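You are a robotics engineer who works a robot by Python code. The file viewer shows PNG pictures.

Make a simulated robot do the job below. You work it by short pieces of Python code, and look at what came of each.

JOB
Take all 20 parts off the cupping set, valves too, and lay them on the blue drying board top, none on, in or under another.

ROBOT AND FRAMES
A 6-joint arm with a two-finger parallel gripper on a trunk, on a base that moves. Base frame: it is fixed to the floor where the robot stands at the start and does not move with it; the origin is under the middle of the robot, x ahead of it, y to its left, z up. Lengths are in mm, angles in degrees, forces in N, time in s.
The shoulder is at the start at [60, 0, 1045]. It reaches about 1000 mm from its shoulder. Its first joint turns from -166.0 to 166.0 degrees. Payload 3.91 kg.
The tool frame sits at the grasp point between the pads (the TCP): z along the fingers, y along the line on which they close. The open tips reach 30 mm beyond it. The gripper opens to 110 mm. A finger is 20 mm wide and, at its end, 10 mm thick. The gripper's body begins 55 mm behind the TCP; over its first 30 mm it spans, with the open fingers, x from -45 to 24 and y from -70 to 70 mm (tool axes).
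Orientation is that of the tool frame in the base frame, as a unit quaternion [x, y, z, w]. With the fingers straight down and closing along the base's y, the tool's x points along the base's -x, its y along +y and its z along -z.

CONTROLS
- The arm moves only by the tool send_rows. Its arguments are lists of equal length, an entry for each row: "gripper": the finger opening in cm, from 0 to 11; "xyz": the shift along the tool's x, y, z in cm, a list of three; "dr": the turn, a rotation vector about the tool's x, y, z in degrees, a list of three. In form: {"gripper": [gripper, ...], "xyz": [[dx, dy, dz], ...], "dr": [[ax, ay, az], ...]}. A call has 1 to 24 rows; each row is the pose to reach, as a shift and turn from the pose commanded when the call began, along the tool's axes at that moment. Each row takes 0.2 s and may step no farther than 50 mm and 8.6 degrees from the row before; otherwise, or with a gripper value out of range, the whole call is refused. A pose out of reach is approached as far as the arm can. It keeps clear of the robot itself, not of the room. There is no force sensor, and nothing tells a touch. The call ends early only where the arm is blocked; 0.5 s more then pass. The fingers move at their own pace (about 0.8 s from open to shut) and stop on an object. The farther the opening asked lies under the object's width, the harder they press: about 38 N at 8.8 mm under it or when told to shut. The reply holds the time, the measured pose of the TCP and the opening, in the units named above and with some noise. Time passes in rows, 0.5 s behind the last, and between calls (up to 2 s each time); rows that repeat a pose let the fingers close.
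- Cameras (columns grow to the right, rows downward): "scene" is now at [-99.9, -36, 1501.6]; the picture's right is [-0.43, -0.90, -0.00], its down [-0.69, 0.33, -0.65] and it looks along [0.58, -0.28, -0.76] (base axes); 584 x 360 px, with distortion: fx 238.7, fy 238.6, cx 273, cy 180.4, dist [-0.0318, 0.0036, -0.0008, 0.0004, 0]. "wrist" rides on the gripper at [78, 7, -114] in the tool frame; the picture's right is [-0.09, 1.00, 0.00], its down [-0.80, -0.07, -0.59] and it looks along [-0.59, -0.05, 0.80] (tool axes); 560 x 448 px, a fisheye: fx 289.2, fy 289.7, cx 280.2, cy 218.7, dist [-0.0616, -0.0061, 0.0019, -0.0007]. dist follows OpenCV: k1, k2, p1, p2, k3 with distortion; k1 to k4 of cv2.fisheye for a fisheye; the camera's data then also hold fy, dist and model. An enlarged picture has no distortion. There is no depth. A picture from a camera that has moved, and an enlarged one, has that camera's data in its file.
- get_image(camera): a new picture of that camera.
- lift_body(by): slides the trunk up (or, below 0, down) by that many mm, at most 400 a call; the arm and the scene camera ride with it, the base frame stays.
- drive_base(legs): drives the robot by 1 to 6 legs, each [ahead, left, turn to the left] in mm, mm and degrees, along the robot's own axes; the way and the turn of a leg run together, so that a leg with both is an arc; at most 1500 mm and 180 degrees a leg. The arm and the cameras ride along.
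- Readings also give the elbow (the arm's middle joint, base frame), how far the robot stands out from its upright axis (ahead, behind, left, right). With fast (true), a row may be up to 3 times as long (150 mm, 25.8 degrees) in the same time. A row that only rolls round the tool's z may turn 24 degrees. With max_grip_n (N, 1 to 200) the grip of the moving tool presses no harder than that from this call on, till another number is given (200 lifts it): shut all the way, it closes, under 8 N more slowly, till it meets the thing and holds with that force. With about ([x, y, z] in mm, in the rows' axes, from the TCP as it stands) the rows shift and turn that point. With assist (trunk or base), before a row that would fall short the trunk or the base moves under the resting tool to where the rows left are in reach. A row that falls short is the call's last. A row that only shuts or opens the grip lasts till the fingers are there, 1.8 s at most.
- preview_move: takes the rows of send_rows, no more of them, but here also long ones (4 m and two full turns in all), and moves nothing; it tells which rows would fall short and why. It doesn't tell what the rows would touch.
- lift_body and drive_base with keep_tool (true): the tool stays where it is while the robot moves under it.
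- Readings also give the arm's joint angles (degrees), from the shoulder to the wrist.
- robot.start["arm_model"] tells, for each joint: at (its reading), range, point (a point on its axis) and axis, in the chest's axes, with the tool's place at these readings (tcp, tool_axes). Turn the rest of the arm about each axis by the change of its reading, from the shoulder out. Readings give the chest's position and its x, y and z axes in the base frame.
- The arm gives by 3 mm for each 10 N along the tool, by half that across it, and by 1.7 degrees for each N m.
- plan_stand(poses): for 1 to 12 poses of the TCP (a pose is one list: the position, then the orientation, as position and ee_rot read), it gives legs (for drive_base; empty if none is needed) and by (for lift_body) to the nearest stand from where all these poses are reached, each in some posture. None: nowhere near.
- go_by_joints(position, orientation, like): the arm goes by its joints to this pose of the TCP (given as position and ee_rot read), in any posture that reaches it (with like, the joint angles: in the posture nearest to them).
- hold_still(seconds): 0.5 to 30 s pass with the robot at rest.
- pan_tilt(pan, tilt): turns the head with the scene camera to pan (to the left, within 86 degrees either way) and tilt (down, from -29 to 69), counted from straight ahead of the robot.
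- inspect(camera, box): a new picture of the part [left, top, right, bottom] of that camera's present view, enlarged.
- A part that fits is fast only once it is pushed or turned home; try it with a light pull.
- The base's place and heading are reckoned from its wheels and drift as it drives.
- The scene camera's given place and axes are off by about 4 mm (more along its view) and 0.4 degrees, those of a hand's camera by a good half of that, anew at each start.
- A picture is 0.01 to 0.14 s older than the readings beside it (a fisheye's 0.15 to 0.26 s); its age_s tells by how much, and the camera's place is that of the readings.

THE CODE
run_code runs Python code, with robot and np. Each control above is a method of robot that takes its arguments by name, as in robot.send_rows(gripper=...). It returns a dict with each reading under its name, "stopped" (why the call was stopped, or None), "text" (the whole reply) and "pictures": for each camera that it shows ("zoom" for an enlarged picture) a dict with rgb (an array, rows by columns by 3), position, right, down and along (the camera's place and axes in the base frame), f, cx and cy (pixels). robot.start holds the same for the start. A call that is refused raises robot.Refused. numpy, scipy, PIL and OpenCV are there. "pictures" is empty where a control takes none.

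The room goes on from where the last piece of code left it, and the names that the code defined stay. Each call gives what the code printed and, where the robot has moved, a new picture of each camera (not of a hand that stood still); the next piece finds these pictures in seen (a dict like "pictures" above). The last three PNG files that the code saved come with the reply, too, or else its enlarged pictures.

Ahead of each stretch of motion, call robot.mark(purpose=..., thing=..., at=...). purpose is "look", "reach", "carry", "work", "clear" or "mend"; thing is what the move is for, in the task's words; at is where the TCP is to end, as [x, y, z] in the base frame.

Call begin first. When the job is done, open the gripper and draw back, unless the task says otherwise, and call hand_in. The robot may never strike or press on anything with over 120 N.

Request:
begin()

```text
The code runs in /workdir/runs/start0.
time: 0.0
position: [120.4, -444.6, 1108.8]
ee_rot: [0.0, 1.0, 0.001, 0.0]
finger_gap: 110.0
joint angles: [73.9, 21.6, 0.0, 84.9, 0.0, 73.5, -73.9]
elbow: [92.8, -108.9, 1463.5]
trunk travel left (down, up): [-460.0, 80.0]
robot x, y, heading: [-1.5, -1.6, 0.0]
stands out: [280.0, 280.0, 280.0, 515.0]
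chest position: [-0.4, -0.8, 1044.6]
chest axes: [[1.0, 0.0, 0.0002], [0.0, 1.0, 0.0013], [-0.0002, -0.0013, 1.0]]
head pan, tilt: [-25.7, 49.6]
at 0 s; pictures: scene, wrist
```

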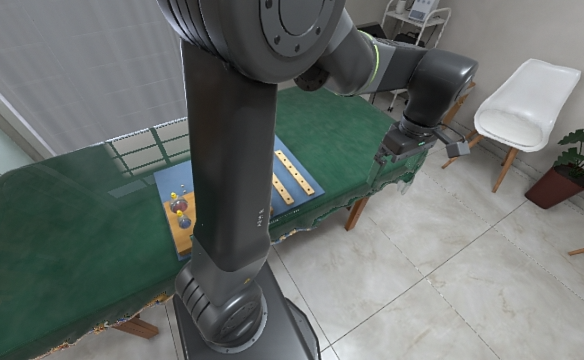

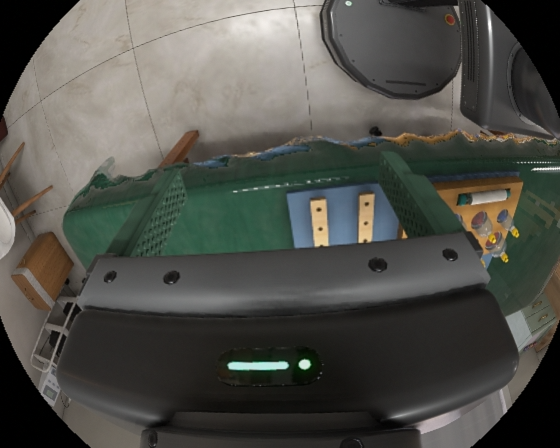

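```python
import pprint
s=robot.start
for k,v in s.items():
    if k!='pictures': print(k, ':', v)
for c,p in s['pictures'].items():
    print(c,{k:(v if k!='rgb' else v.shape) for k,v in p.items()})
r=robot.inspect(camera='scene',box=[130,120,350,280])
print(r['text'])
r2=robot.inspect(camera='wrist',box=[400,150,560,290])
print({k:(v if k!='rgb' else v.shape) for k,v in r2['pictures']['zoom'].items()})
```

```text
stopped : None
text : time: 0.0
position: [120.4, -444.6, 1108.8]
ee_rot: [0.0, 1.0, 0.001, 0.0]
finger_gap: 110.0
joint angles: [73.9, 21.6, 0.0, 84.9, 0.0, 73.5, -73.9]
elbow: [92.8, -108.9, 1463.5]
trunk travel left (down, up): [-460.0, 80.0]
robot x, y, heading: [-1.5, -1.6, 0.0]
stands out: [280.0, 280.0, 280.0, 515.0]
chest position: [-0.4, -0.8, 1044.6]
chest axes: [[1.0, 0.0, 0.0002], [0.0, 1.0, 0.0013], [-0.0002, -0.0013, 1.0]]
head pan, tilt: [-25.7, 49.6]
time : 0.0
position : [120.4, -444.6, 1108.8]
ee_rot : [0.0, 1.0, 0.001, 0.0]
finger_gap : 110.0
joint angles : [73.9, 21.6, 0.0, 84.9, 0.0, 73.5, -73.9]
elbow : [92.8, -108.9, 1463.5]
trunk travel left (down, up) : [-460.0, 80.0]
robot x, y, heading : [-1.5, -1.6, 0.0]
stands out : [280.0, 280.0, 280.0, 515.0]
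chest position : [-0.4, -0.8, 1044.6]
chest axes : [[1.0, 0.0, 0.0002], [0.0, 1.0, 0.0013], [-0.0002, -0.0013, 1.0]]
head pan, tilt : [-25.7, 49.6]
arm_model : {'at': [73.91, 21.58, 0.0, 84.86, -0.01, 73.54, -73.9], 'range': [[-164.0, 164.0], [-84.0, 118.0], [0.0, 0.0], [2.0, 152.0], [-164.0, 164.0], [-115.0, 115.0], [-172.0, 172.0]], 'point': [[60.2, 1.1, -179.9], [60.2, 1.4, 0.1], [73.4, -44.1, 120.1], [91.3, -105.3, 418.5], [117.9, -198.0, 338.1], [120.5, -441.8, 269.1], [120.4, -441.9, 199.1]], 'axis': [[-0.0002, -0.0013, -1.0], [0.9608, 0.2771, -0.0006], [0.0, 0.0, 0.0], [0.9608, 0.2771, -0.0006], [0.2657, -0.9219, -0.2818], [0.9608, 0.2772, -0.0007], [-0.0003, -0.0017, -1.0]], 'slides': [False, False, False, False, False, False, False], 'tcp': [120.4, -442.1, 64.1], 'tool_axes': [[-1.0, 0.0001, 0.0003], [0.0001, 1.0, -0.0017], [-0.0003, -0.0017, -1.0]]}
scene {'position': array([ -99.9,  -36. , 1501.6]), 'right': array([-0.4343, -0.9008, -0.0013]), 'down': array([-0.6856,  0.3314, -0.6482]), 'along': array([ 0.5843, -0.2806, -0.7615]), 'f': 238.7, 'cx': 273.0, 'cy': 180.4, 'fy': 238.6, 'dist': array([-0.0318,  0.0036, -0.0008,  0.0004,  0.    ]), 'model': 'radial', 'age_s': 0.038, 'rgb': (360, 584, 3)}
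wrist {'position': array([  42.9, -439.2, 1221.3]), 'right': array([8.800e-02, 9.961e-01, 5.000e-04]), 'down': array([ 0.8016, -0.0712,  0.5936]), 'along': array([ 0.5913, -0.0519, -0.8047]), 'f': 289.2, 'cx': 280.2, 'cy': 218.7, 'fy': 289.7, 'dist': array([-0.0616, -0.0061,  0.0019, -0.0007]), 'model': 'fisheye', 'age_s': 0.199, 'rgb': (448, 560, 3)}
2.21 times; it has an f, cx and cy of its own
{'position': array([  42.9, -439.2, 1221.3]), 'right': array([8.800e-02, 9.961e-01, 5.000e-04]), 'down': array([ 0.8016, -0.0712,  0.5936]), 'along': array([ 0.5913, -0.0519, -0.8047]), 'f': 404.2, 'cx': -180.2, 'cy': 276.0, 'age_s': 0.199, 'rgb': (560, 560, 3)}
at 0 s; pictures: 002_zoom.png, 003_zoom.png
```

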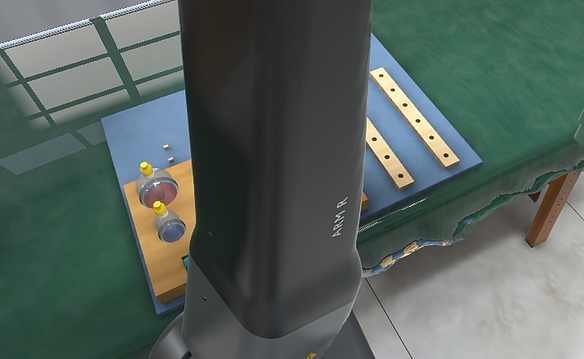

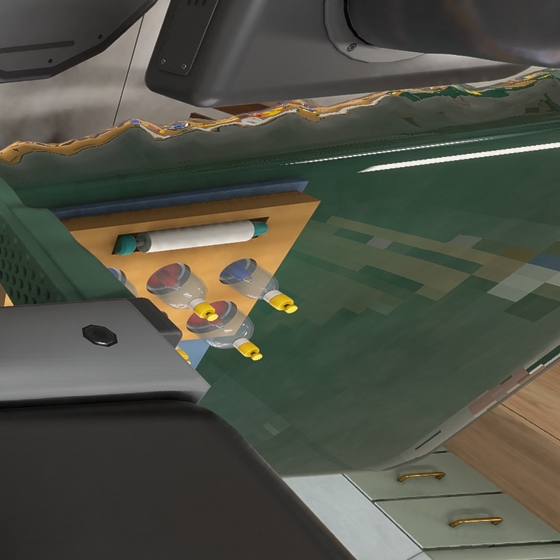

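```python
import cv2, numpy as np
from PIL import Image
from scipy.spatial.transform import Rotation as Rot
np.set_printoptions(precision=1,suppress=True,linewidth=160)
def camR(p): return np.array([p['right'],p['down'],p['along']],float).T
def ray(p,uv):
    uv=np.array(uv,float).reshape(-1,1,2)
    K=np.array([[p['f'],0,p['cx']],[0,p.get('fy',p['f']),p['cy']],[0,0,1.]])
    m=p.get('model')
    if m=='fisheye': n=cv2.fisheye.undistortPoints(uv,K,np.array(p['dist'],float)[:4])
    elif m=='radial': n=cv2.undistortPoints(uv,K,np.array(p['dist'],float))
    else: n=(uv-[p['cx'],p['cy']])/p['f']
    n=n.reshape(-1,2)
    d=np.c_[n,np.ones(len(n))]@camR(p).T
    d/=np.linalg.norm(d,axis=1)[:,None]
    return d if len(d)>1 else d[0]
def proj(p,X):
    X=np.array(X,float).reshape(-1,3)
    c=(X-p['position'])@camR(p)
    K=np.array([[p['f'],0,p['cx']],[0,p.get('fy',p['f']),p['cy']],[0,0,1.]])
    m=p.get('model')
    if m=='fisheye': u=cv2.fisheye.projectPoints(c.reshape(-1,1,3),np.zeros(3),np.zeros(3),K,np.array(p['dist'],float)[:4])[0].reshape(-1,2)
    elif m=='radial': u=cv2.projectPoints(c,np.zeros(3),np.zeros(3),K,np.array(p['dist'],float))[0].reshape(-1,2)
    else: u=c[:,:2]/c[:,2:]*p['f']+[p['cx'],p['cy']]
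    return u if len(u)>1 else u[0]
def onz(p,uv,z):
    d=ray(p,uv); o=np.array(p['position'],float)
    if d.ndim==1: return o+d*(z-o[2])/d[2]
    return o+d*((z-o[2])/d[:,2])[:,None]
def tri(obs):
    A=np.zeros((3,3));b=np.zeros(3);L=[]
    for p,uv in obs:
        d=ray(p,uv);M=np.eye(3)-np.outer(d,d);A+=M;b+=M@p['position'];L.append((M,p['position']))
    X=np.linalg.solve(A,b)
    return X,np.array([np.linalg.norm(M@(X-o)) for M,o in L])
def save(p,name,scale=1):
    im=p['rgb'] if isinstance(p,dict) else p
    if scale!=1: im=cv2.resize(im,None,fx=scale,fy=scale,interpolation=cv2.INTER_CUBIC)
    Image.fromarray(im).save(name)
S0=robot.start['pictures']['scene'];W0=robot.start['pictures']['wrist']
zs=r['pictures']['zoom'];zw=r2['pictures']['zoom']
print(tri([(zs,(482,162)),(W0,(287,194))]))
print(tri([(zs,(157,313)),(zw,(307,181))]))
print('valve blue',tri([(zs,(158,206)),(zw,(288,306))]))
print('valve red',tri([(zs,(145,167)),(zw,(255,354))]))
print('tray corner',tri([(zs,(156,296)),(zw,(320,200))]))
a=robot.inspect(camera='scene',box=[145,155,235,265])['pictures']['zoom']
b=robot.inspect(camera='scene',box=[250,125,340,225])['pictures']['zoom']
c=robot.inspect(camera='wrist',box=[270,160,440,270])['pictures']['zoom']
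```

```text
(array([ 309.5, -450.5,  786. ]), array([0.4, 0.4]))
(array([282.1, 103. , 783.6]), array([2.8, 2.8]))
valve blue (array([382.5,  52.6, 881.7]), array([2.3, 2.3]))
valve red (array([458.1,  55.9, 883.2]), array([2., 2.]))
tray corner (array([290.4,  93.6, 814. ]), array([2.7, 2.7]))
at 0 s; pictures: 004_zoom.png, 005_zoom.png, 006_zoom.png
```

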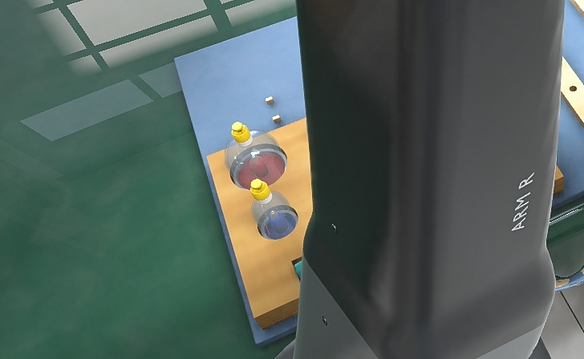

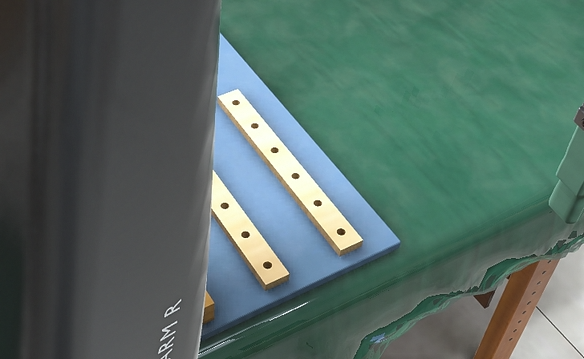

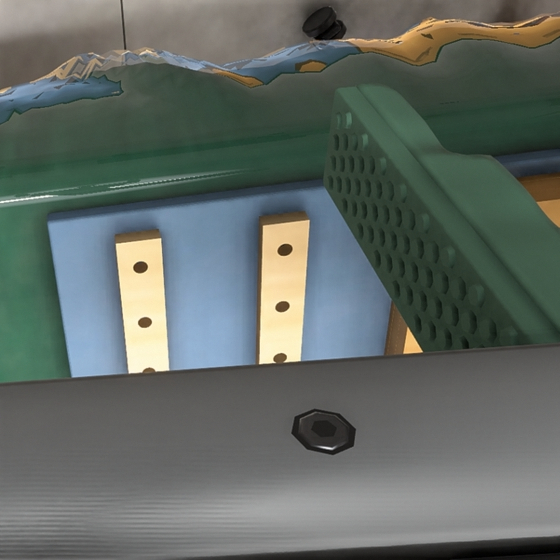

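```python
import time
from scipy.spatial.transform import Slerp
class St: pass
C=St(); C.p=np.array(robot.start['position'],float); C.R=Rot.from_quat([0,1,0,0]); C.g=11.0; C.last=None
R0=Rot.from_quat([0,1,0,0])
def ori(yaw=0,tilt=0,roll=0):
    # yaw about base z; tilt>0: fingers point away from the camera side (forward at yaw 0); roll about tool x
    return Rot.from_euler('z',yaw,degrees=True)*Rot.from_euler('y',-tilt,degrees=True)*Rot.from_euler('x',roll,degrees=True)*R0
def plan(wps,p0=None,R0_=None,g0=None):
    # wps: list of dict(p,R,g,v(mm per row),n)
    p=C.p.copy() if p0 is None else p0; R=C.R if R0_ is None else R0_; g=C.g if g0 is None else g0
    rows=[]
    for w in wps:
        p1=np.array(w.get('p',p),float);R1=w.get('R',R);g1=w.get('g',g)
        d=np.linalg.norm(p1-p);a=np.degrees((R.inv()*R1).magnitude())
        n=max(w.get('n',1),int(np.ceil(d/w.get('v',45))),int(np.ceil(a/w.get('w',8.2))))
        rv=(R.inv()*R1).as_rotvec()
        for i in range(1,n+1):
            t=i/n
            rows.append((p+(p1-p)*t,R*Rot.from_rotvec(rv*t),g1 if not w.get('gl') else g+(g1-g)*t))
        p,R,g=p1,R1,g1
    return rows
def rel(rows):
    return dict(gripper=[float(round(g,3)) for _,_,g in rows],xyz=[[float(x) for x in C.R.inv().apply(p-C.p)/10] for p,_,_ in rows],dr=[[float(x) for x in np.degrees((C.R.inv()*R).as_rotvec())] for _,R,_ in rows])
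def send(rows,quiet=False,**kw):
    out=None
    while rows:
        ch=rows[:24];rows=rows[24:]
        out=robot.send_rows(**rel(ch),**kw)
        C.p,C.R,C.g=ch[-1][0].copy(),ch[-1][1],ch[-1][2];C.last=out
        if out['stopped']:
            print('STOPPED',out['text']);break
    if not quiet: rep(out)
    return out
def rep(out):
    e=np.array(out['position'])-C.p
    er=np.degrees((Rot.from_quat(out['ee_rot'])*C.R.inv()).as_rotvec())
    print('t',out['time'],'pos',out['position'],'err',e,'rot err',er,'gap',out['finger_gap'],'j',out['joint angles'])
def go(*wps,**kw): return send(plan(list(wps)),**kw)
def W(p=None,R=None,g=None,**k):
    d=dict(k)
    if p is not None:d['p']=p
    if R is not None:d['R']=R
    if g is not None:d['g']=g
    return d
rows=plan([W([390,-110,1090],ori(0))])
print(robot.preview_move(**rel(rows))['text'])
robot.mark(purpose='look',thing='cupping set',at=[390,-110,1090])
o=send(rows)
print(o['text'])
```

```text
every row is in reach
t 2.5 pos [389.5, -110.9, 1090.0] err [-0.5 -0.9  0. ] rot err [-0.1  0.2  0. ] gap 110.0 j [7.6, 10.1, 0.0, 102.2, -0.2, 67.8, -7.5]
time: 2.5
position: [389.5, -110.9, 1090.0]
ee_rot: [0.0, 1.0, -0.001, -0.002]
finger_gap: 110.0
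joint angles: [7.6, 10.1, 0.0, 102.2, -0.2, 67.8, -7.5]
elbow: [85.6, -3.9, 1475.8]
joints allow a turn about the tool's z of: [180.0, -160.0]
trunk travel left (down, up): [-460.0, 80.0]
robot x, y, heading: [-1.5, -1.6, 0.0]
stands out: [443.0, 280.0, 280.0, 280.0]
chest position: [0.9, -1.2, 1044.4]
chest axes: [[1.0, -0.0001, -0.0004], [0.0001, 1.0, 0.0002], [0.0004, -0.0002, 1.0]]
head pan, tilt: [-25.7, 49.6]
at 2 s; pictures: scene, wrist
```

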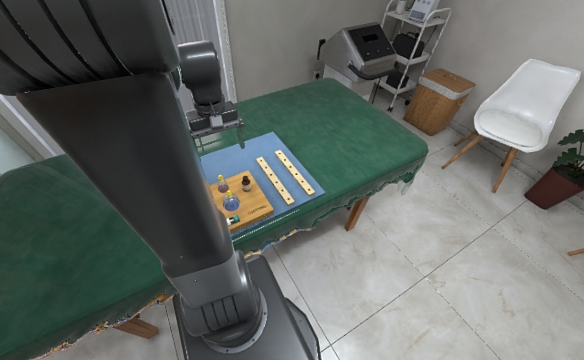

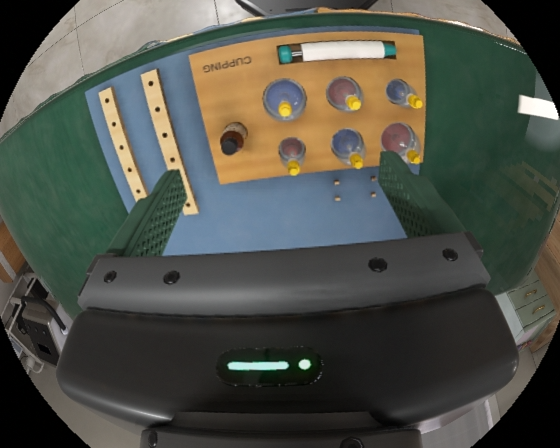

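```python
W1=seen['wrist'];S1=seen['scene']
def zoom(cam,box): return robot.inspect(camera=cam,box=[int(b) for b in box])['pictures']['zoom']
z1a=zoom('wrist',[250,20,440,210])
z1b=zoom('wrist',[80,40,270,230])
z1s=zoom('scene',[190,140,330,235])
```

```text
at 2 s; pictures: 010_zoom.png, 011_zoom.png, 012_zoom.png
```

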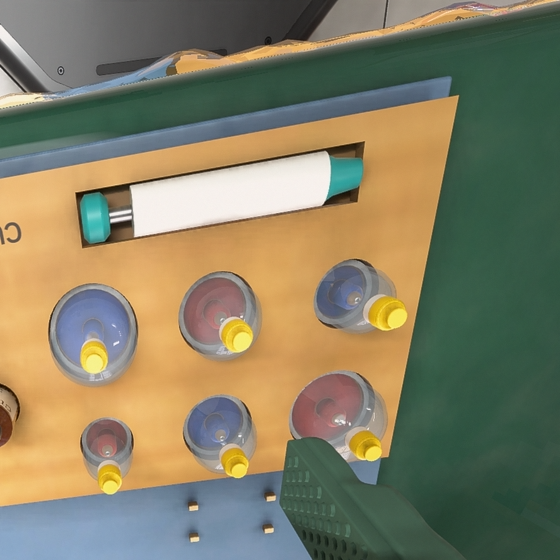

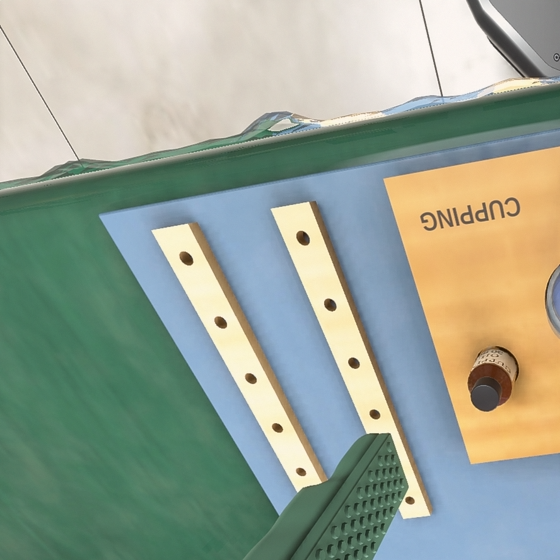

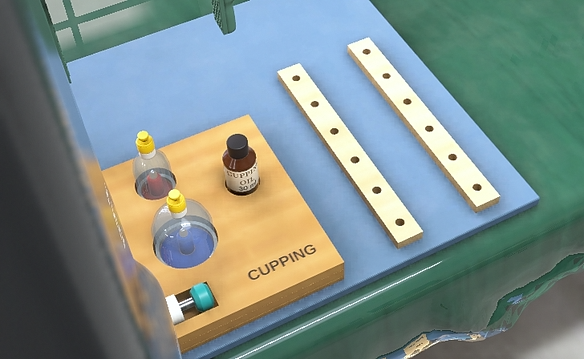

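```python
z1c=zoom('wrist',[255,70,375,190])
z1d=zoom('wrist',[345,65,445,175])
z1e=zoom('scene',[205,168,265,228])
```

```text
at 2 s; pictures: 013_zoom.png, 014_zoom.png, 015_zoom.png
```

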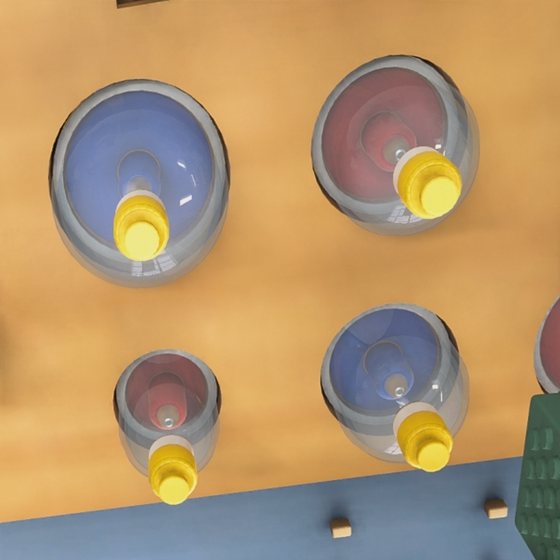

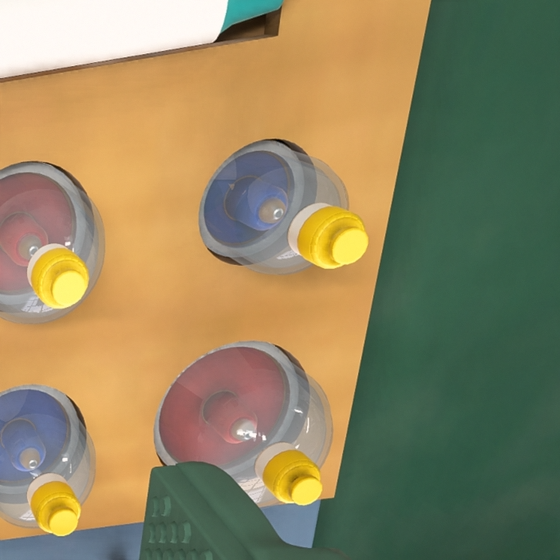

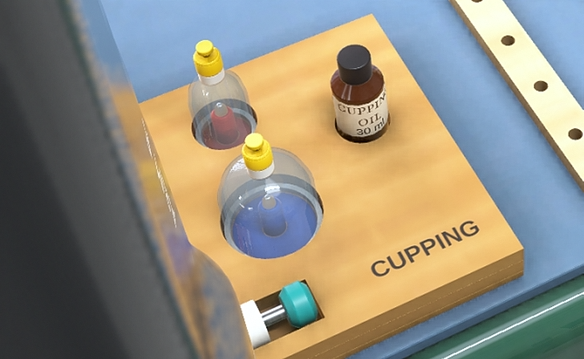

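```python
pairs={'boardNR':[(z1s,(538,198)),(z1b,(99,214))],'trayNR':[(z1s,(344,261)),(z1b,(384,179))],'trayFR':[(z1s,(248,114)),(z1b,(471,463))],
'cap':[(z1e,(354,56)),(z1b,(485,396))],'vNearR':[(z1e,(257,140)),(z1c,(141,241))],'vFarR':[(z1e,(205,46)),(z1c,(174,489))],
'vNearL':[(zs,(158,204)),(z1d,(348,246))],'vFarL':[(zs,(144,165)),(z1d,(306,490))],'trayNL':[(zs,(156,296)),(z1a,(458,96))],'trayNLw':[(zw,(320,200)),(z1a,(458,96))],
'tipFarR':[(z1e,(219,103)),(z1c,(169,423))]}
for i,(a_,b_) in enumerate(zip([(477,187),(452,157),(429,128),(406,101),(386,76)],[(186,258),(221,322),(251,378),(277,427),(301,471)])): pairs['hR%d'%i]=[(z1s,a_),(z1b,b_)]
for i,(a_,b_) in enumerate(zip([(400,222),(376,190),(355,159),(334,131),(296,78)],[(303,238),(330,304),(354,363),(374,414),(410,500)])): pairs['hL%d'%i]=[(z1s,a_),(z1b,b_)]
for k,v in pairs.items(): print(k,*tri(v))
def ortho(p,z,xr,yr,s=2.0,grid=50):
    # picture: up=+x, right=-y
    xs=np.arange(xr[1],xr[0],-1/s);ys=np.arange(yr[1],yr[0],-1/s)
    X,Y=np.meshgrid(xs,ys,indexing='ij')
    u=proj(p,np.c_[X.ravel(),Y.ravel(),np.full(X.size,z)]).reshape(*X.shape,2).astype(np.float32)
    im=cv2.remap(p['rgb'],u[...,0],u[...,1],cv2.INTER_CUBIC)
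    if grid:
        for x in range(int(np.ceil(xr[0]/grid))*grid,int(xr[1]),grid):
            r_=int((xr[1]-x)*s);cv2.line(im,(0,r_),(12,r_),(255,255,0),1);cv2.putText(im,str(x),(14,r_+4),0,0.4,(255,255,0),1)
        for y in range(int(np.ceil(yr[0]/grid))*grid,int(yr[1]),grid):
            c_=int((yr[1]-y)*s);cv2.line(im,(c_,0),(c_,12),(255,255,0),1);cv2.putText(im,str(y),(c_-14,24),0,0.4,(255,255,0),1)
        for x in range(int(np.ceil(xr[0]/grid))*grid,int(xr[1]),grid):
            for y in range(int(np.ceil(yr[0]/grid))*grid,int(yr[1]),grid):
                cv2.circle(im,(int((yr[1]-y)*s),int((xr[1]-x)*s)),1,(255,255,255),-1)
    return im
save(ortho(W1,786,(250,750),(-500,180),1.6),'o1.png')
save(ortho(S1,786,(250,750),(-500,180),1.6),'o2.png')
save(ortho(S0,786,(250,750),(-500,180),1.6),'o3.png')
```

```text
boardNR [ 316.2 -456.5  773.1] [1.5 1.5]
trayNR [ 313.5 -233.2  807.2] [2.7 2.7]
trayFR [ 526.8 -223.1  803.3] [3.1 3.1]
cap [ 439.4 -182.7  870.4] [3. 3.]
vNearR [ 396.6 -109.3  882.2] [3.3 3.3]
vFarR [ 471.6 -104.4  886.9] [3.1 3.1]
vNearL [385.1  52.6 888.6] [2.2 2.2]
vFarL [460.3  56.6 890.7] [1.9 1.9]
trayNL [294.2  95.4 815.2] [2. 2.]
trayNLw [293.8 104.  804. ] [1. 1.]
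tipFarR [ 473.  -104.3  833.2] [3.1 3.1]
hR0 [ 348.4 -401.5  784.3] [2. 2.]
hR1 [ 394.6 -399.4  783.1] [2. 2.]
hR2 [ 441.3 -398.1  781.9] [2.3 2.3]
hR3 [ 486.5 -394.6  783.2] [2. 2.]
hR4 [ 536.  -395.9  777.1] [2. 2.]
hL0 [ 343.1 -309.4  785.5] [2.4 2.4]
hL1 [ 388.3 -306.2  786.3] [2.2 2.2]
hL2 [ 435.7 -305.6  783.8] [2.8 2.8]
hL3 [ 482.  -303.8  782.3] [2.2 2.2]
hL4 [ 579.7 -301.9  774.9] [2.8 2.8]
at 2 s; pictures: o1.png, o2.png, o3.png
```

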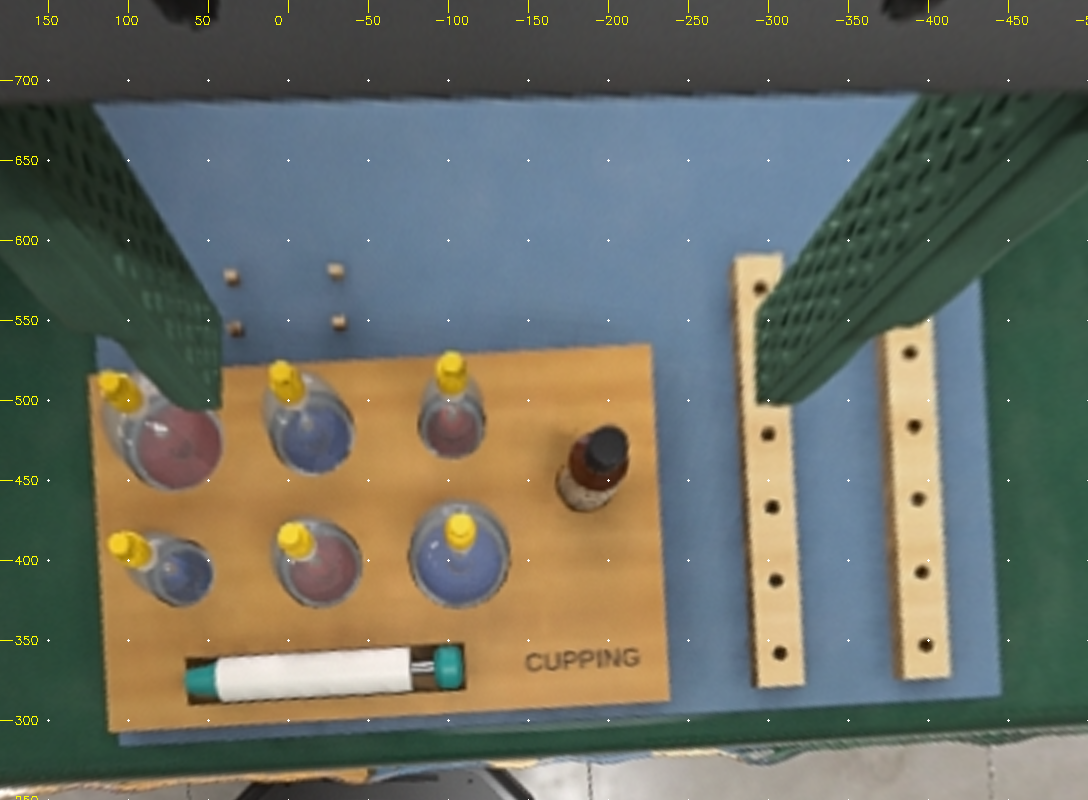

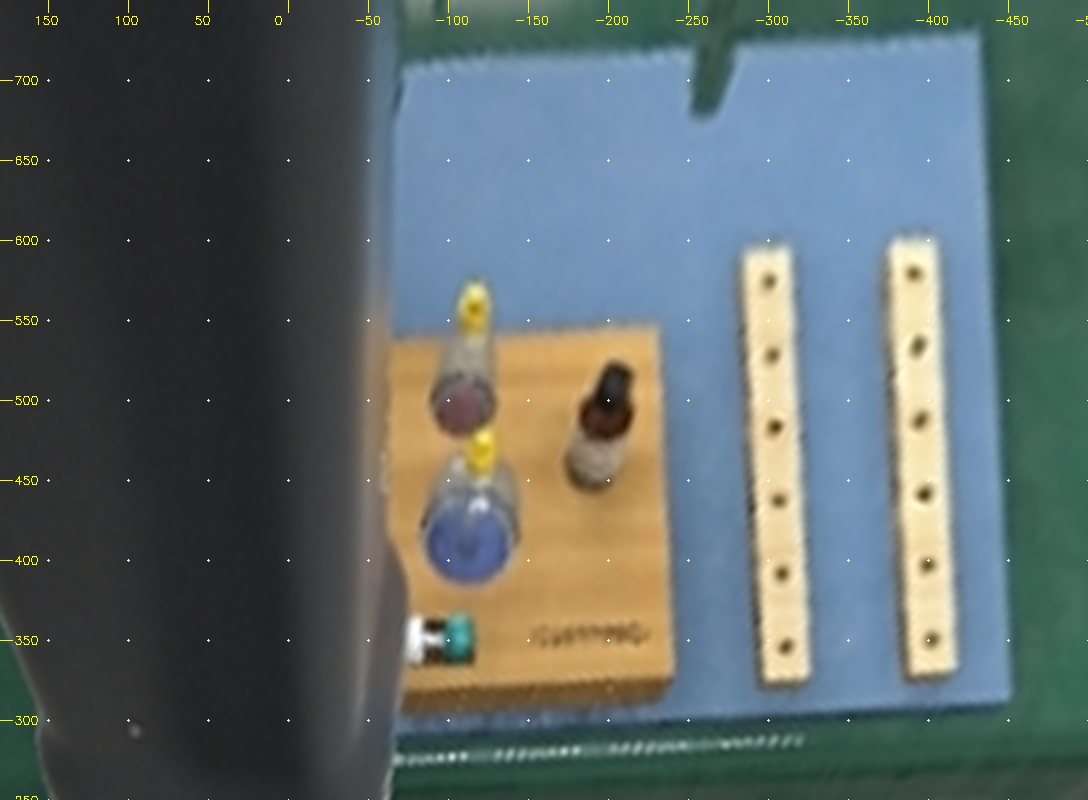

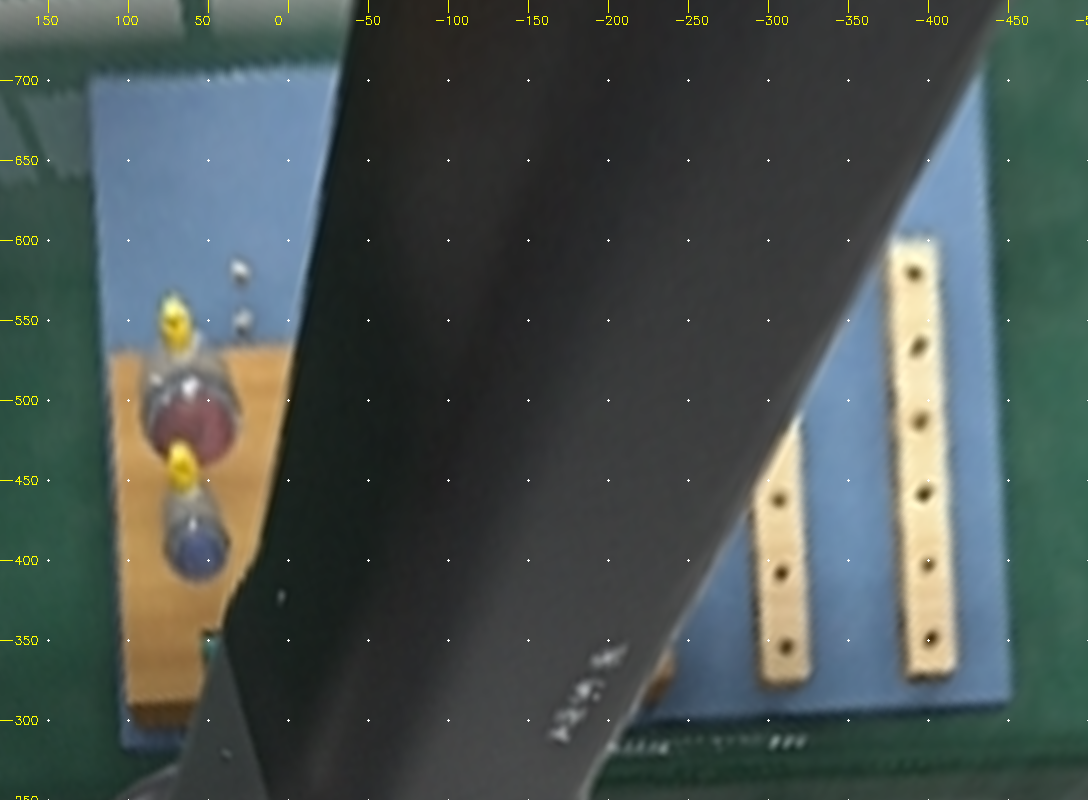

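```python
zg=zoom('scene',[175,100,265,160])
zp=zoom('wrist',[270,10,410,100])
zb=zoom('wrist',[190,95,280,185])
```

```text
at 2 s; pictures: 016_zoom.png, 017_zoom.png, 018_zoom.png
```

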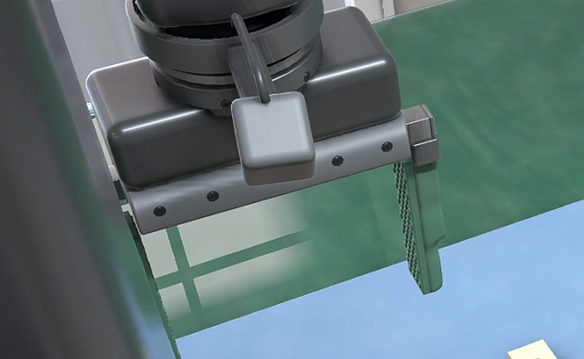

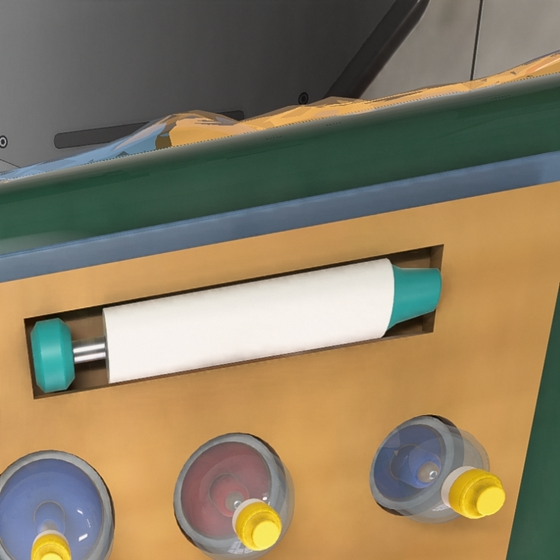

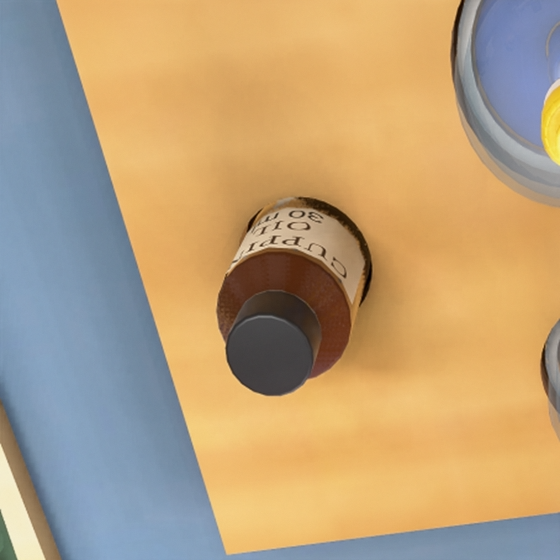

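```python
robot.mark(purpose='reach',thing='oil bottle',at=[439,-182,865])
o=go(W([439,-182,940],ori(0),5.2))
W2=o['pictures']['wrist'];S2=o['pictures']['scene'];O2=o
z2a=zoom('wrist',[200,110,360,270])
z2b=zoom('wrist',[320,20,540,240])
z2c=zoom('wrist',[20,20,240,240])
```

```text
t 4.5 pos [439.3, -180.9, 938.6] err [ 0.3  1.1 -1.4] rot err [0.  0.1 0. ] gap 52.2 j [16.5, 33.3, 0.0, 101.6, -0.1, 45.1, -16.4]
Traceback (most recent call last):
  File "code8", line 3, in <module>
    W2=o['pictures']['wrist'];S2=o['pictures']['scene'];O2=o
       ~~~~~~~~~~~~~^^^^^^^^^
KeyError: 'wrist'
at 4 s; pictures: scene, wrist
```

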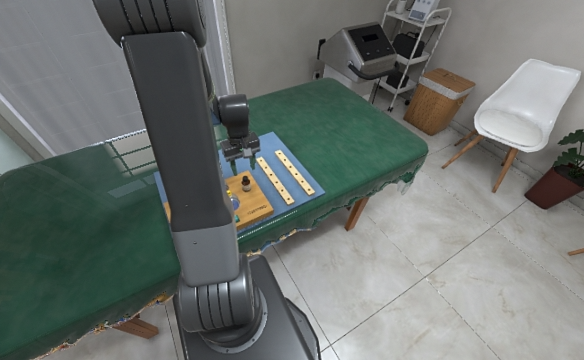

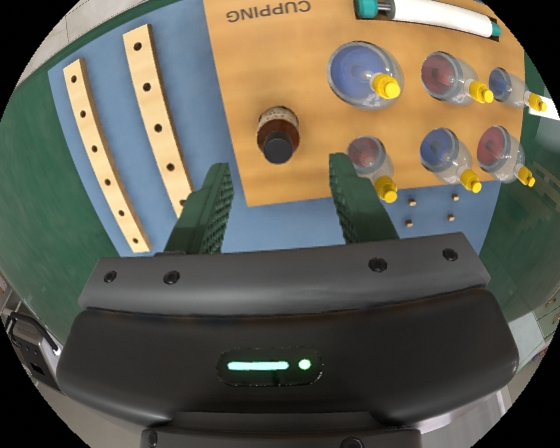

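```python
W2=seen['wrist'];S2=seen['scene'];O2=o
print({k:(v if k!='rgb' else v.shape) for k,v in W2.items()})
z2a=zoom('wrist',[200,90,380,270])
z2b=zoom('wrist',[320,20,540,240])
z2c=zoom('wrist',[30,15,270,255])
for z in (z2a,z2b): print({k:(v if k!='rgb' else v.shape) for k,v in z.items()})
```

```text
{'position': array([ 362.7, -173.8, 1050.8]), 'right': array([ 0.1,  1. , -0. ]), 'down': array([ 0.8, -0.1,  0.6]), 'along': array([ 0.6, -0.1, -0.8]), 'f': 289.2, 'cx': 280.2, 'cy': 218.7, 'fy': 289.7, 'dist': array([-0.1, -0. ,  0. , -0. ]), 'model': 'fisheye', 'age_s': 0.192, 'rgb': (448, 560, 3)}
{'position': array([ 362.7, -173.8, 1050.8]), 'right': array([ 0.1,  1. , -0. ]), 'down': array([ 0.8, -0.1,  0.6]), 'along': array([ 0.6, -0.1, -0.8]), 'f': 789.2, 'cx': 246.5, 'cy': 407.1, 'age_s': 0.192, 'rgb': (560, 560, 3)}
{'position': array([ 362.7, -173.8, 1050.8]), 'right': array([ 0.1,  1. , -0. ]), 'down': array([ 0.8, -0.1,  0.6]), 'along': array([ 0.6, -0.1, -0.8]), 'f': 247.7, 'cx': 28.6, 'cy': 531.0, 'age_s': 0.192, 'rgb': (560, 560, 3)}
at 4 s; pictures: 021_zoom.png, 022_zoom.png, 023_zoom.png
```

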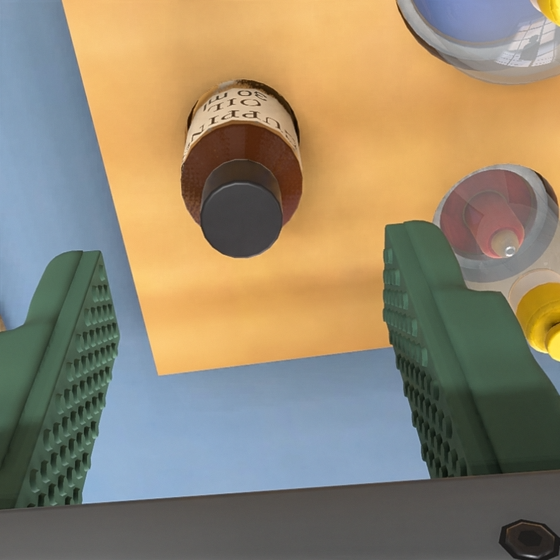

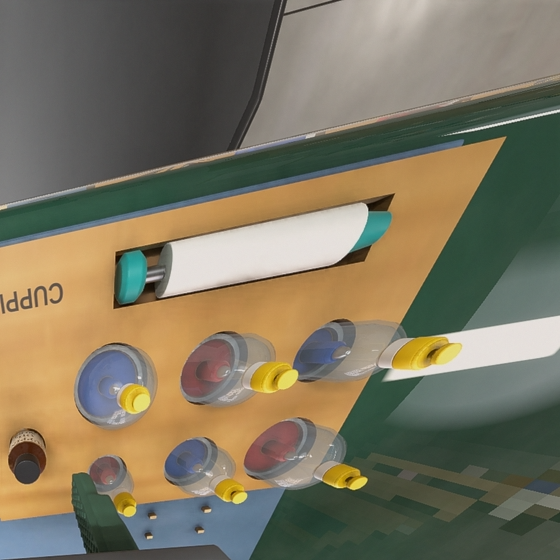

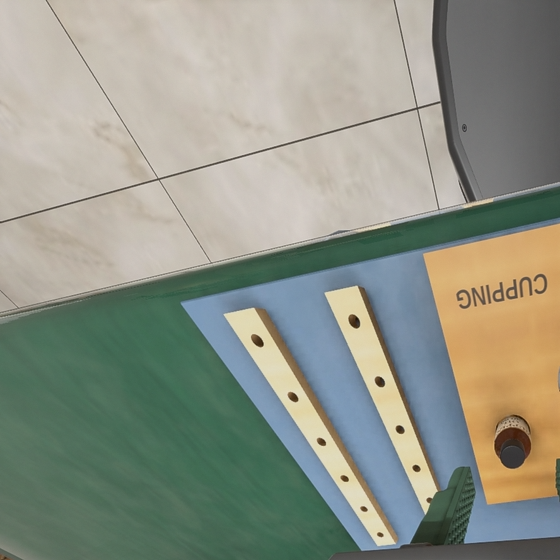

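```python
np.set_printoptions(precision=2)
def toolpt(o,q): return np.array(o['position'])+Rot.from_quat(o['ee_rot']).apply(q)
for q in [(10,-26.1,30),(10,26.1,30),(-10,-26.1,30),(-10,26.1,30)]: print(q,proj(z2a,toolpt(O2,q)))
Rt=Rot.from_quat(O2['ee_rot'])
print(Rt.inv().apply(W2['position']-np.array(O2['position'])), np.round(Rt.inv().as_matrix()@camR(W2),4).tolist())
print('cap',tri([(z1b,(485,396)),(z2a,(242,219))]), tri([(zb,(270,354)),(z2a,(242,219))]))
print('trayFR',tri([(zb,(227,553)),(z2a,(159,375))]))
print('trayNR',tri([(z1b,(384,179)),(z2c,(423,253))]))
print('boardNR',tri([(z1b,(99,214)),(z2c,(181,301)),(W0,(287,194))]))
for i,(a_,b_) in enumerate(zip([(257,341),(293,397),(322,442),(345,478),(365,509)],[(186,258),(221,322),(251,378),(277,427),(301,471)])): print('R',i,*tri([(z2c,a_),(z1b,b_)]))
for i,(a_,b_) in enumerate(zip([(354,321),(380,382),(400,429),(416,468)],[(303,238),(330,304),(354,363),(374,414)])): print('L',i,*tri([(z2c,a_),(z1b,b_)]))
for n,a_,b_ in [('nR',(141,402),(z1c,(141,241))),('nM',(287,379),(z1c,(441,196))),('nL',(447,353),(z1d,(348,246))),('fR',(129,511),(z1c,(174,489))),('fM',(239,497),(z1c,(433,457))),('fL',(358,483),(z1d,(306,490)))]: print(n,*tri([(z2b,a_),b_]))
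print('trayNL',tri([(z2b,(505,137)),(z1a,(458,96)),(zw,(320,200))]))
zf1=zoom('wrist',[190,145,260,215]);zf2=zoom('wrist',[310,135,380,205])
zv=zoom('wrist',[340,120,430,210])
```

```text
(10, -26.1, 30) [109.07 261.58]
(10, 26.1, 30) [375.25 240.09]
(-10, -26.1, 30) [127.07 347.39]
(-10, 26.1, 30) [374.39 328.9 ]
[  76.82    7.1  -112.05] [[-0.0877, -0.8007, -0.5925], [0.9962, -0.0699, -0.0529], [0.0009, -0.5949, 0.8037]]
cap (array([ 443.84, -182.32,  858.48]), array([0.01, 0.01])) (array([ 444.76, -182.45,  857.85]), array([0.6, 0.6]))
trayFR (array([ 531.83, -223.01,  794.54]), array([0.53, 0.53]))
trayNR (array([ 312.66, -229.05,  817.41]), array([1.96, 1.96]))
boardNR (array([ 314.27, -450.67,  780.35]), array([2.09, 1.93, 0.72]))
R 0 [ 346.1  -381.64  810.43] [1. 1.]
R 1 [ 387.59 -373.71  817.04] [0.52 0.52]
R 2 [ 428.81 -369.89  818.73] [0.08 0.08]
R 3 [ 472.18 -371.96  813.03] [0.78 0.78]
R 4 [ 519.29 -374.91  805.36] [0.71 0.71]
L 0 [ 341.16 -296.88  809.19] [1.47 1.47]
L 1 [ 383.53 -293.19  811.55] [1.36 1.36]
L 2 [ 406.89 -257.69  879.71] [0.75 0.75]
L 3 [ 483.42 -306.27  775.36] [1.59 1.59]
nR [ 396.86 -106.32  879.13] [1.34 1.34]
nM [391.87 -22.98 879.94] [1.39 1.39]
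nL [386.63  58.03 881.23] [1.56 1.56]
fR [ 477.43 -101.26  877.1 ] [0.33 0.33]
fM [471.28 -18.45 879.36] [1.11 1.11]
fL [465.42  63.25 881.16] [0.92 0.92]
trayNL (array([292.44, 101.8 , 806.51]), array([1.72, 2.24, 0.58]))
at 4 s; pictures: 024_zoom.png, 025_zoom.png, 026_zoom.png
```

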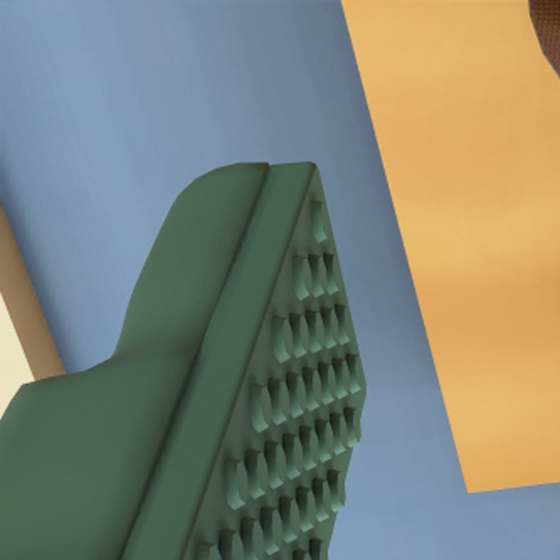

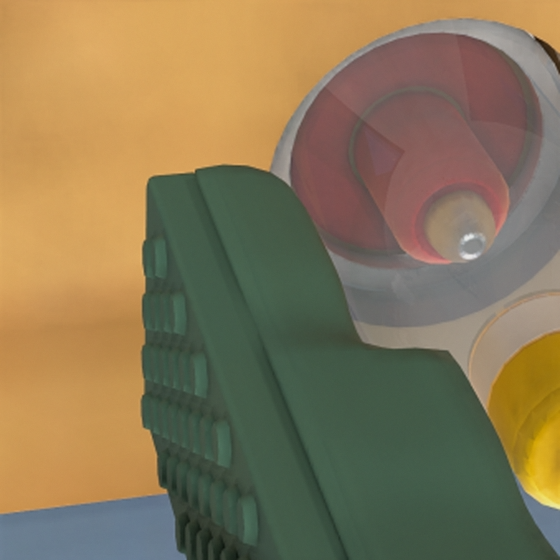

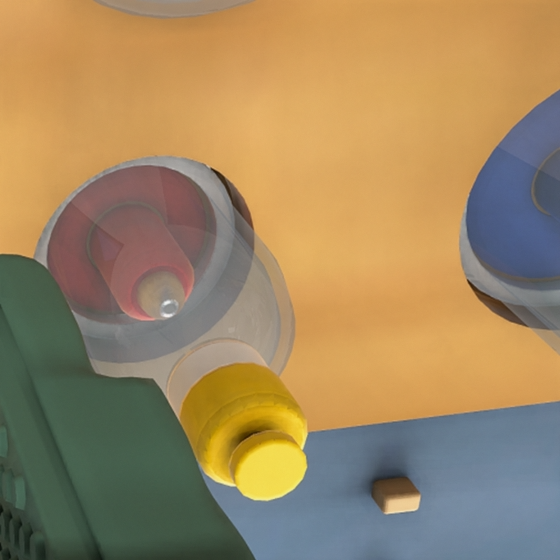

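```python
for i in range(6):
    o=robot.get_image(camera='wrist');p=o['pictures']['wrist']
    print(o.get('time'),o.get('position'),o.get('ee_rot'),p['position'],np.round(p['along'],4).tolist(),np.round(p['right'],4).tolist())
print(o.keys())
print(W2['position'],W2['along'].tolist(),W2['right'].tolist(),z2a['position'],z2a['along'].tolist())
```

```text
None None None [ 362.7 -173.8 1050.8] [0.5909, -0.0529, -0.8049] [0.0877, 0.9962, -0.0011]
None None None [ 362.7 -173.8 1050.8] [0.5909, -0.0529, -0.8049] [0.0877, 0.9962, -0.0011]
None None None [ 362.7 -173.8 1050.8] [0.5909, -0.0529, -0.8049] [0.0877, 0.9962, -0.0011]
None None None [ 362.7 -173.8 1050.8] [0.5909, -0.0529, -0.8049] [0.0877, 0.9962, -0.0011]
None None None [ 362.7 -173.8 1050.8] [0.5909, -0.0529, -0.8049] [0.0877, 0.9962, -0.0011]
None None None [ 362.7 -173.8 1050.8] [0.5909, -0.0529, -0.8049] [0.0877, 0.9962, -0.0011]
dict_keys(['stopped', 'text', 'taken', 'pictures'])
[ 362.7 -173.8 1050.8] [0.5909, -0.0529, -0.8049] [0.0877, 0.9962, -0.0011] [ 362.7 -173.8 1050.8] [0.5909, -0.0529, -0.8049]
at 4 s; pictures: none, as the robot has not moved
```

```python
from scipy.optimize import least_squares
OBS=[]  # (key, camtype, pos, Rcam, name, dir_cam, sigma)
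def vkey(p): return tuple(np.round(np.r_[p['position'],p['along'],p['right']],4))
def orthoR(p): 
    U,_,Vt=np.linalg.svd(camR(p));return U@Vt
def ctype(p): return 's' if p['position'][0]<0 and p['position'][2]>1350 else 'w'
def addobs(name,p,uv,sig=1.0):
    d=np.linalg.solve(camR(p),ray(p,uv));d/=np.linalg.norm(d)
    # angular sigma
    d2=ray(p,np.array(uv,float)+[0.7,0.7]);s=np.linalg.norm(d2-ray(p,uv))*sig
    OBS.append((vkey(p),ctype(p),np.array(p['position'],float),orthoR(p),name,d,max(s,0.0005)))
CAL={'w':np.zeros(6),'s':np.zeros(6)};PTS={};VN={}
def corr(pos,R,c):
    return pos+R@c[:3], R@Rot.from_rotvec(np.radians(c[3:])).as_matrix()
def fix(p):
    q=dict(p);pos,R=corr(np.array(p['position'],float),orthoR(p),CAL[ctype(p)])
    q['position']=pos;q['right'],q['down'],q['along']=R.T;return q
EXTRA=[]
def BA(verbose=True,vs=(0.25,0.04)):
    names=sorted({o[4] for o in OBS});keys=list({o[0] for o in OBS})
    ni={n:i for i,n in enumerate(names)};ki={k:i for i,k in enumerate(keys)}
    X0=[]
    for n in names:
        if n in PTS: X0.append(PTS[n]);continue
        A=np.eye(3)*1e-6;b=A@np.array([450,-100,800.])
        for o in OBS:
            if o[4]==n:
                d=o[3]@o[5];M=np.eye(3)-np.outer(d,d);A=A+M;b=b+M@o[2]
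        X0.append(np.linalg.solve(A,b))
    pos=np.array([o[2] for o in OBS]);Rs=np.array([o[3] for o in OBS]);D=np.array([o[5] for o in OBS]);sg=np.array([o[6] for o in OBS])
    it=np.array([0 if o[1]=='w' else 1 for o in OBS]);iv=np.array([ki[o[0]] for o in OBS]);ip=np.array([ni[o[4]] for o in OBS])
    e1=np.cross(D,[0,1,0.]);e1/=np.linalg.norm(e1,axis=1)[:,None];e2=np.cross(D,e1)
    nk=len(keys)
    def f(x,raw=False):
        c=x[:12].reshape(2,6);v=x[12:12+6*nk].reshape(nk,6);X=x[12+6*nk:].reshape(-1,3)
        cc=c[it]+v[iv]
        q=np.einsum('nji,nj->ni',Rs,X[ip]-pos)-cc[:,:3]
        q=Rot.from_rotvec(-np.radians(cc[:,3:])).apply(q);L=np.linalg.norm(q,axis=1);q=q/L[:,None]
        r_=np.c_[(q*e1).sum(1),(q*e2).sum(1)]
        if raw: return r_/sg[:,None],r_*L[:,None]
        P={n:X[i] for n,i in ni.items()}
        ex=[np.atleast_1d(g(P,c)) for g in EXTRA]
        return np.concatenate([(r_/sg[:,None]).ravel(),c[0]/([2]*3+[.2]*3),c[1]/([3.5,3.5,5]+[.35]*3),(v/([vs[0]]*3+[vs[1]]*3)).ravel(),((X-np.array(X0))/300).ravel()]+ex)
    x0=np.r_[CAL['w'],CAL['s'],np.zeros(6*nk),np.ravel(X0)]
    s=least_squares(f,x0,loss='soft_l1',f_scale=2.0)
    x=s.x;CAL['w']=x[:6];CAL['s']=x[6:12]
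    cov=np.linalg.pinv(s.jac.T@s.jac);sd=np.sqrt(np.diag(cov))
    X=x[12+6*nk:].reshape(-1,3);sX=sd[12+6*nk:].reshape(-1,3)
    for n,i in ni.items(): PTS[n]=X[i]
    for k,i in ki.items(): VN[k]=x[12+6*i:18+6*i]
    rn,rm=f(x,True)
    print('wrist',CAL['w'],'+-',sd[:6]);print('scene',CAL['s'],'rms',np.sqrt((rn**2).mean()))
    for o,a,b in zip(OBS,rn,rm):
        if np.abs(a).max()>3.5: print(' outlier',o[4],o[1],o[2],a,b)
    if verbose:
        for n,i in ni.items():
            if verbose is True or any(n.startswith(v) for v in verbose): print(n,X[i],'+-',sX[i])
def darkc(p,uv,rad=10):
    g=p['rgb'].astype(float).mean(2);u,v=int(round(uv[0])),int(round(uv[1]))
    u0,v0=max(u-rad,0),max(v-rad,0)
    w=g[v0:v+rad+1,u0:u+rad+1];hi=np.percentile(w,80)
    th=(hi+np.percentile(w[max(v-v0-2,0):v-v0+3,max(u-u0-2,0):u-u0+3],50))/2
    m=(w<th+8).astype(np.uint8);n,l=cv2.connectedComponents(m);k=l[v-v0,u-u0]
    ys,xs=np.nonzero(l==k)
    return np.array([xs.mean()+u0,ys.mean()+v0])
OBS.clear()
def A_(name,*l):
    for t in l: addobs(name,*t)
A_('boardNR',(z1s,(538,198),1.5),(z1b,(99,214)),(z2c,(181,301)),(c,(48,213),1.5),(zs,(482,162),1.5))
A_('trayNR',(z1s,(344,261)),(z1b,(384,179)),(z2c,(423,253)),(z1e,(523,249),1.5))
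A_('trayFR',(z1s,(248,114)),(z1e,(371,14),1.5),(zb,(227,553),1.5),(z2a,(159,375)),(zf1,(468,492),1.5))
A_('trayNL',(zs,(156,296),1.5),(z1a,(458,96)),(zw,(320,200)),(z2b,(505,137)))
A_('cap',(z1e,(354,56),1.5),(zb,(270,354),1.5),(z2a,(242,219)))
A_('vNR',(z1e,(257,140),1.5),(z1c,(141,241)),(z2b,(141,402)))
A_('vNM',(z1c,(441,196)),(z2b,(287,379)))
A_('vNL',(zs,(158,204),1.5),(z1d,(348,246)),(z2b,(447,353)))
A_('vFR',(z1e,(205,46),1.5),(z1c,(174,489)),(zv,(269,467),1.5))
A_('vFM',(z1c,(433,457)),(z2b,(239,497)))
A_('vFL',(zs,(144,165),1.5),(z1d,(306,490)),(z2b,(358,483)))
A_('mFR',(z1c,(169,423)),(zv,(168,309),1.5))
HR={'z1s':(z1s,[(477,187),(452,157),(429,128),(406,101),(386,76),(366,51)]),'z1b':(z1b,[(186,258),(221,322),(251,378),(277,427),(301,471)]),'z2c':(z2c,[(257,341),(293,397),(322,442),(345,478),(365,509),(380,535)]),'c':(c,[(140,267),(145,322)]),'b':(b,[(341,232),(318,203),(295,176),(274,150),(255,126),(236,103)])}
HL={'z1s':(z1s,[(400,222),(376,190),(355,159),(334,131),(315,104),(296,78)]),'z1b':(z1b,[(303,238),(330,304),(354,363),(374,414),None,(410,500)]),'z2c':(z2c,[(354,321),(380,382),(400,429),(416,468)]),'c':(c,[(285,250),(282,306),(280,358)])}
for pre,H in (('hR',HR),('hL',HL)):
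    for k,(p,l) in H.items():
        for i,uv in enumerate(l):
            if uv is None: continue
            q=darkc(p,uv,9)
            if np.linalg.norm(q-uv)>2: print(pre,k,i,uv,q);q=uv
            addobs(pre+str(i),p,q,0.7)
def flat(pre,s=0.15):
    def g(P,c):
        z=np.array([v[2] for n,v in sorted(P.items()) if n.startswith(pre)]);return (z-z.mean())/s
    return g
EXTRA[:]=[flat('h'),flat('tray')]
BA()
```

```text
hL c 2 (280, 358) [280.01 361.1 ]
wrist [-0.61 -0.2   0.55  0.07 -0.23  0.26] +- [1.87 1.83 1.92 0.1  0.1  0.1 ]
scene [-1.54 -0.09 -4.05 -0.11 -0.02 -0.04] rms 0.48642837141795486
 outlier boardNR w [  42.9 -439.2 1221.3] [ 0.39 -4.34] [ 0.36 -4.03]
boardNR [ 311.78 -453.25  778.49] +- [2.11 2.23 2.27]
cap [ 438.47 -182.46  871.08] +- [2.13 1.98 2.68]
hL0 [ 339.44 -306.9   791.68] +- [2.02 2.05 2.07]
hL1 [ 384.55 -304.64  791.68] +- [2.03 2.06 2.08]
hL2 [ 429.75 -302.3   791.7 ] +- [2.06 2.08 2.08]
hL3 [ 474.82 -300.    791.7 ] +- [2.1  2.1  2.08]
hL4 [ 520.1  -297.71  791.69] +- [2.38 2.27 2.08]
hL5 [ 565.13 -295.5   791.69] +- [2.24 2.18 2.08]
hR0 [ 344.04 -397.23  791.7 ] +- [2.06 2.11 2.07]
hR1 [ 389.19 -394.98  791.7 ] +- [2.07 2.12 2.08]
hR2 [ 434.24 -392.67  791.69] +- [2.1  2.17 2.08]
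hR3 [ 479.44 -390.38  791.69] +- [2.14 2.2  2.08]
hR4 [ 524.55 -388.26  791.69] +- [2.2  2.22 2.08]
hR5 [ 569.59 -386.11  791.69] +- [2.34 2.3  2.08]
mFR [ 474.62 -104.56  828.17] +- [2.16 2.02 2.61]
trayFR [ 521.77 -221.82  809.06] +- [2.25 2.06 2.24]
trayNL [294.28  97.88 809.05] +- [2.01 2.22 2.24]
trayNR [ 310.82 -232.33  809.07] +- [2.01 2.05 2.24]
vFL [465.3   59.28 881.96] +- [2.13 2.19 2.47]
vFM [470.19 -22.41 881.46] +- [2.18 2.07 2.62]
vFR [ 473.86 -104.55  881.77] +- [2.08 1.98 2.25]
vNL [387.48  55.07 881.76] +- [1.99 2.11 2.34]
vNM [392.   -25.83 881.22] +- [1.99 2.03 2.42]
vNR [ 396.12 -108.73  881.61] +- [2.01 1.96 2.41]
at 4 s; pictures: none, as the robot has not moved
```

```python
TH=2.86;B0=np.array([311.8,-453.3]);U=np.array([np.cos(np.radians(TH)),np.sin(np.radians(TH))]);V=np.array([-U[1],U[0]])
def bxy(u,v): return B0+u*U+v*V
def uv_(p): return np.array([(np.array(p[:2])-B0)@U,(np.array(p[:2])-B0)@V])
def P3(xy,z): return np.array([xy[0],xy[1],z],float)
def pic(cam='wrist'): return robot.get_image(camera=cam)['pictures'][cam]
robot.mark(purpose='reach',thing='oil bottle',at=[438.5,-182.5,853])
go(W([438.5,-182.5,880],v=32),W([438.5,-182.5,853],v=16))
o=go(W(g=0),max_grip_n=20)
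W3=pic();save(W3,'w3.png')
z3=zoom('wrist',[190,100,370,280])
```

```text
t 5.6 pos [439.4, -182.0, 850.7] err [ 0.9  0.5 -2.3] rot err [0.   0.23 0.  ] gap 52.2 j [16.7, 44.2, 0.0, 103.5, -0.1, 32.3, -16.6]
t 7.2 pos [439.1, -182.1, 851.2] err [ 0.6  0.4 -1.8] rot err [0.   0.23 0.  ] gap 30.9 j [16.7, 44.1, 0.0, 103.5, -0.1, 32.3, -16.7]
at 7 s; pictures: scene, wrist, w3.png
```

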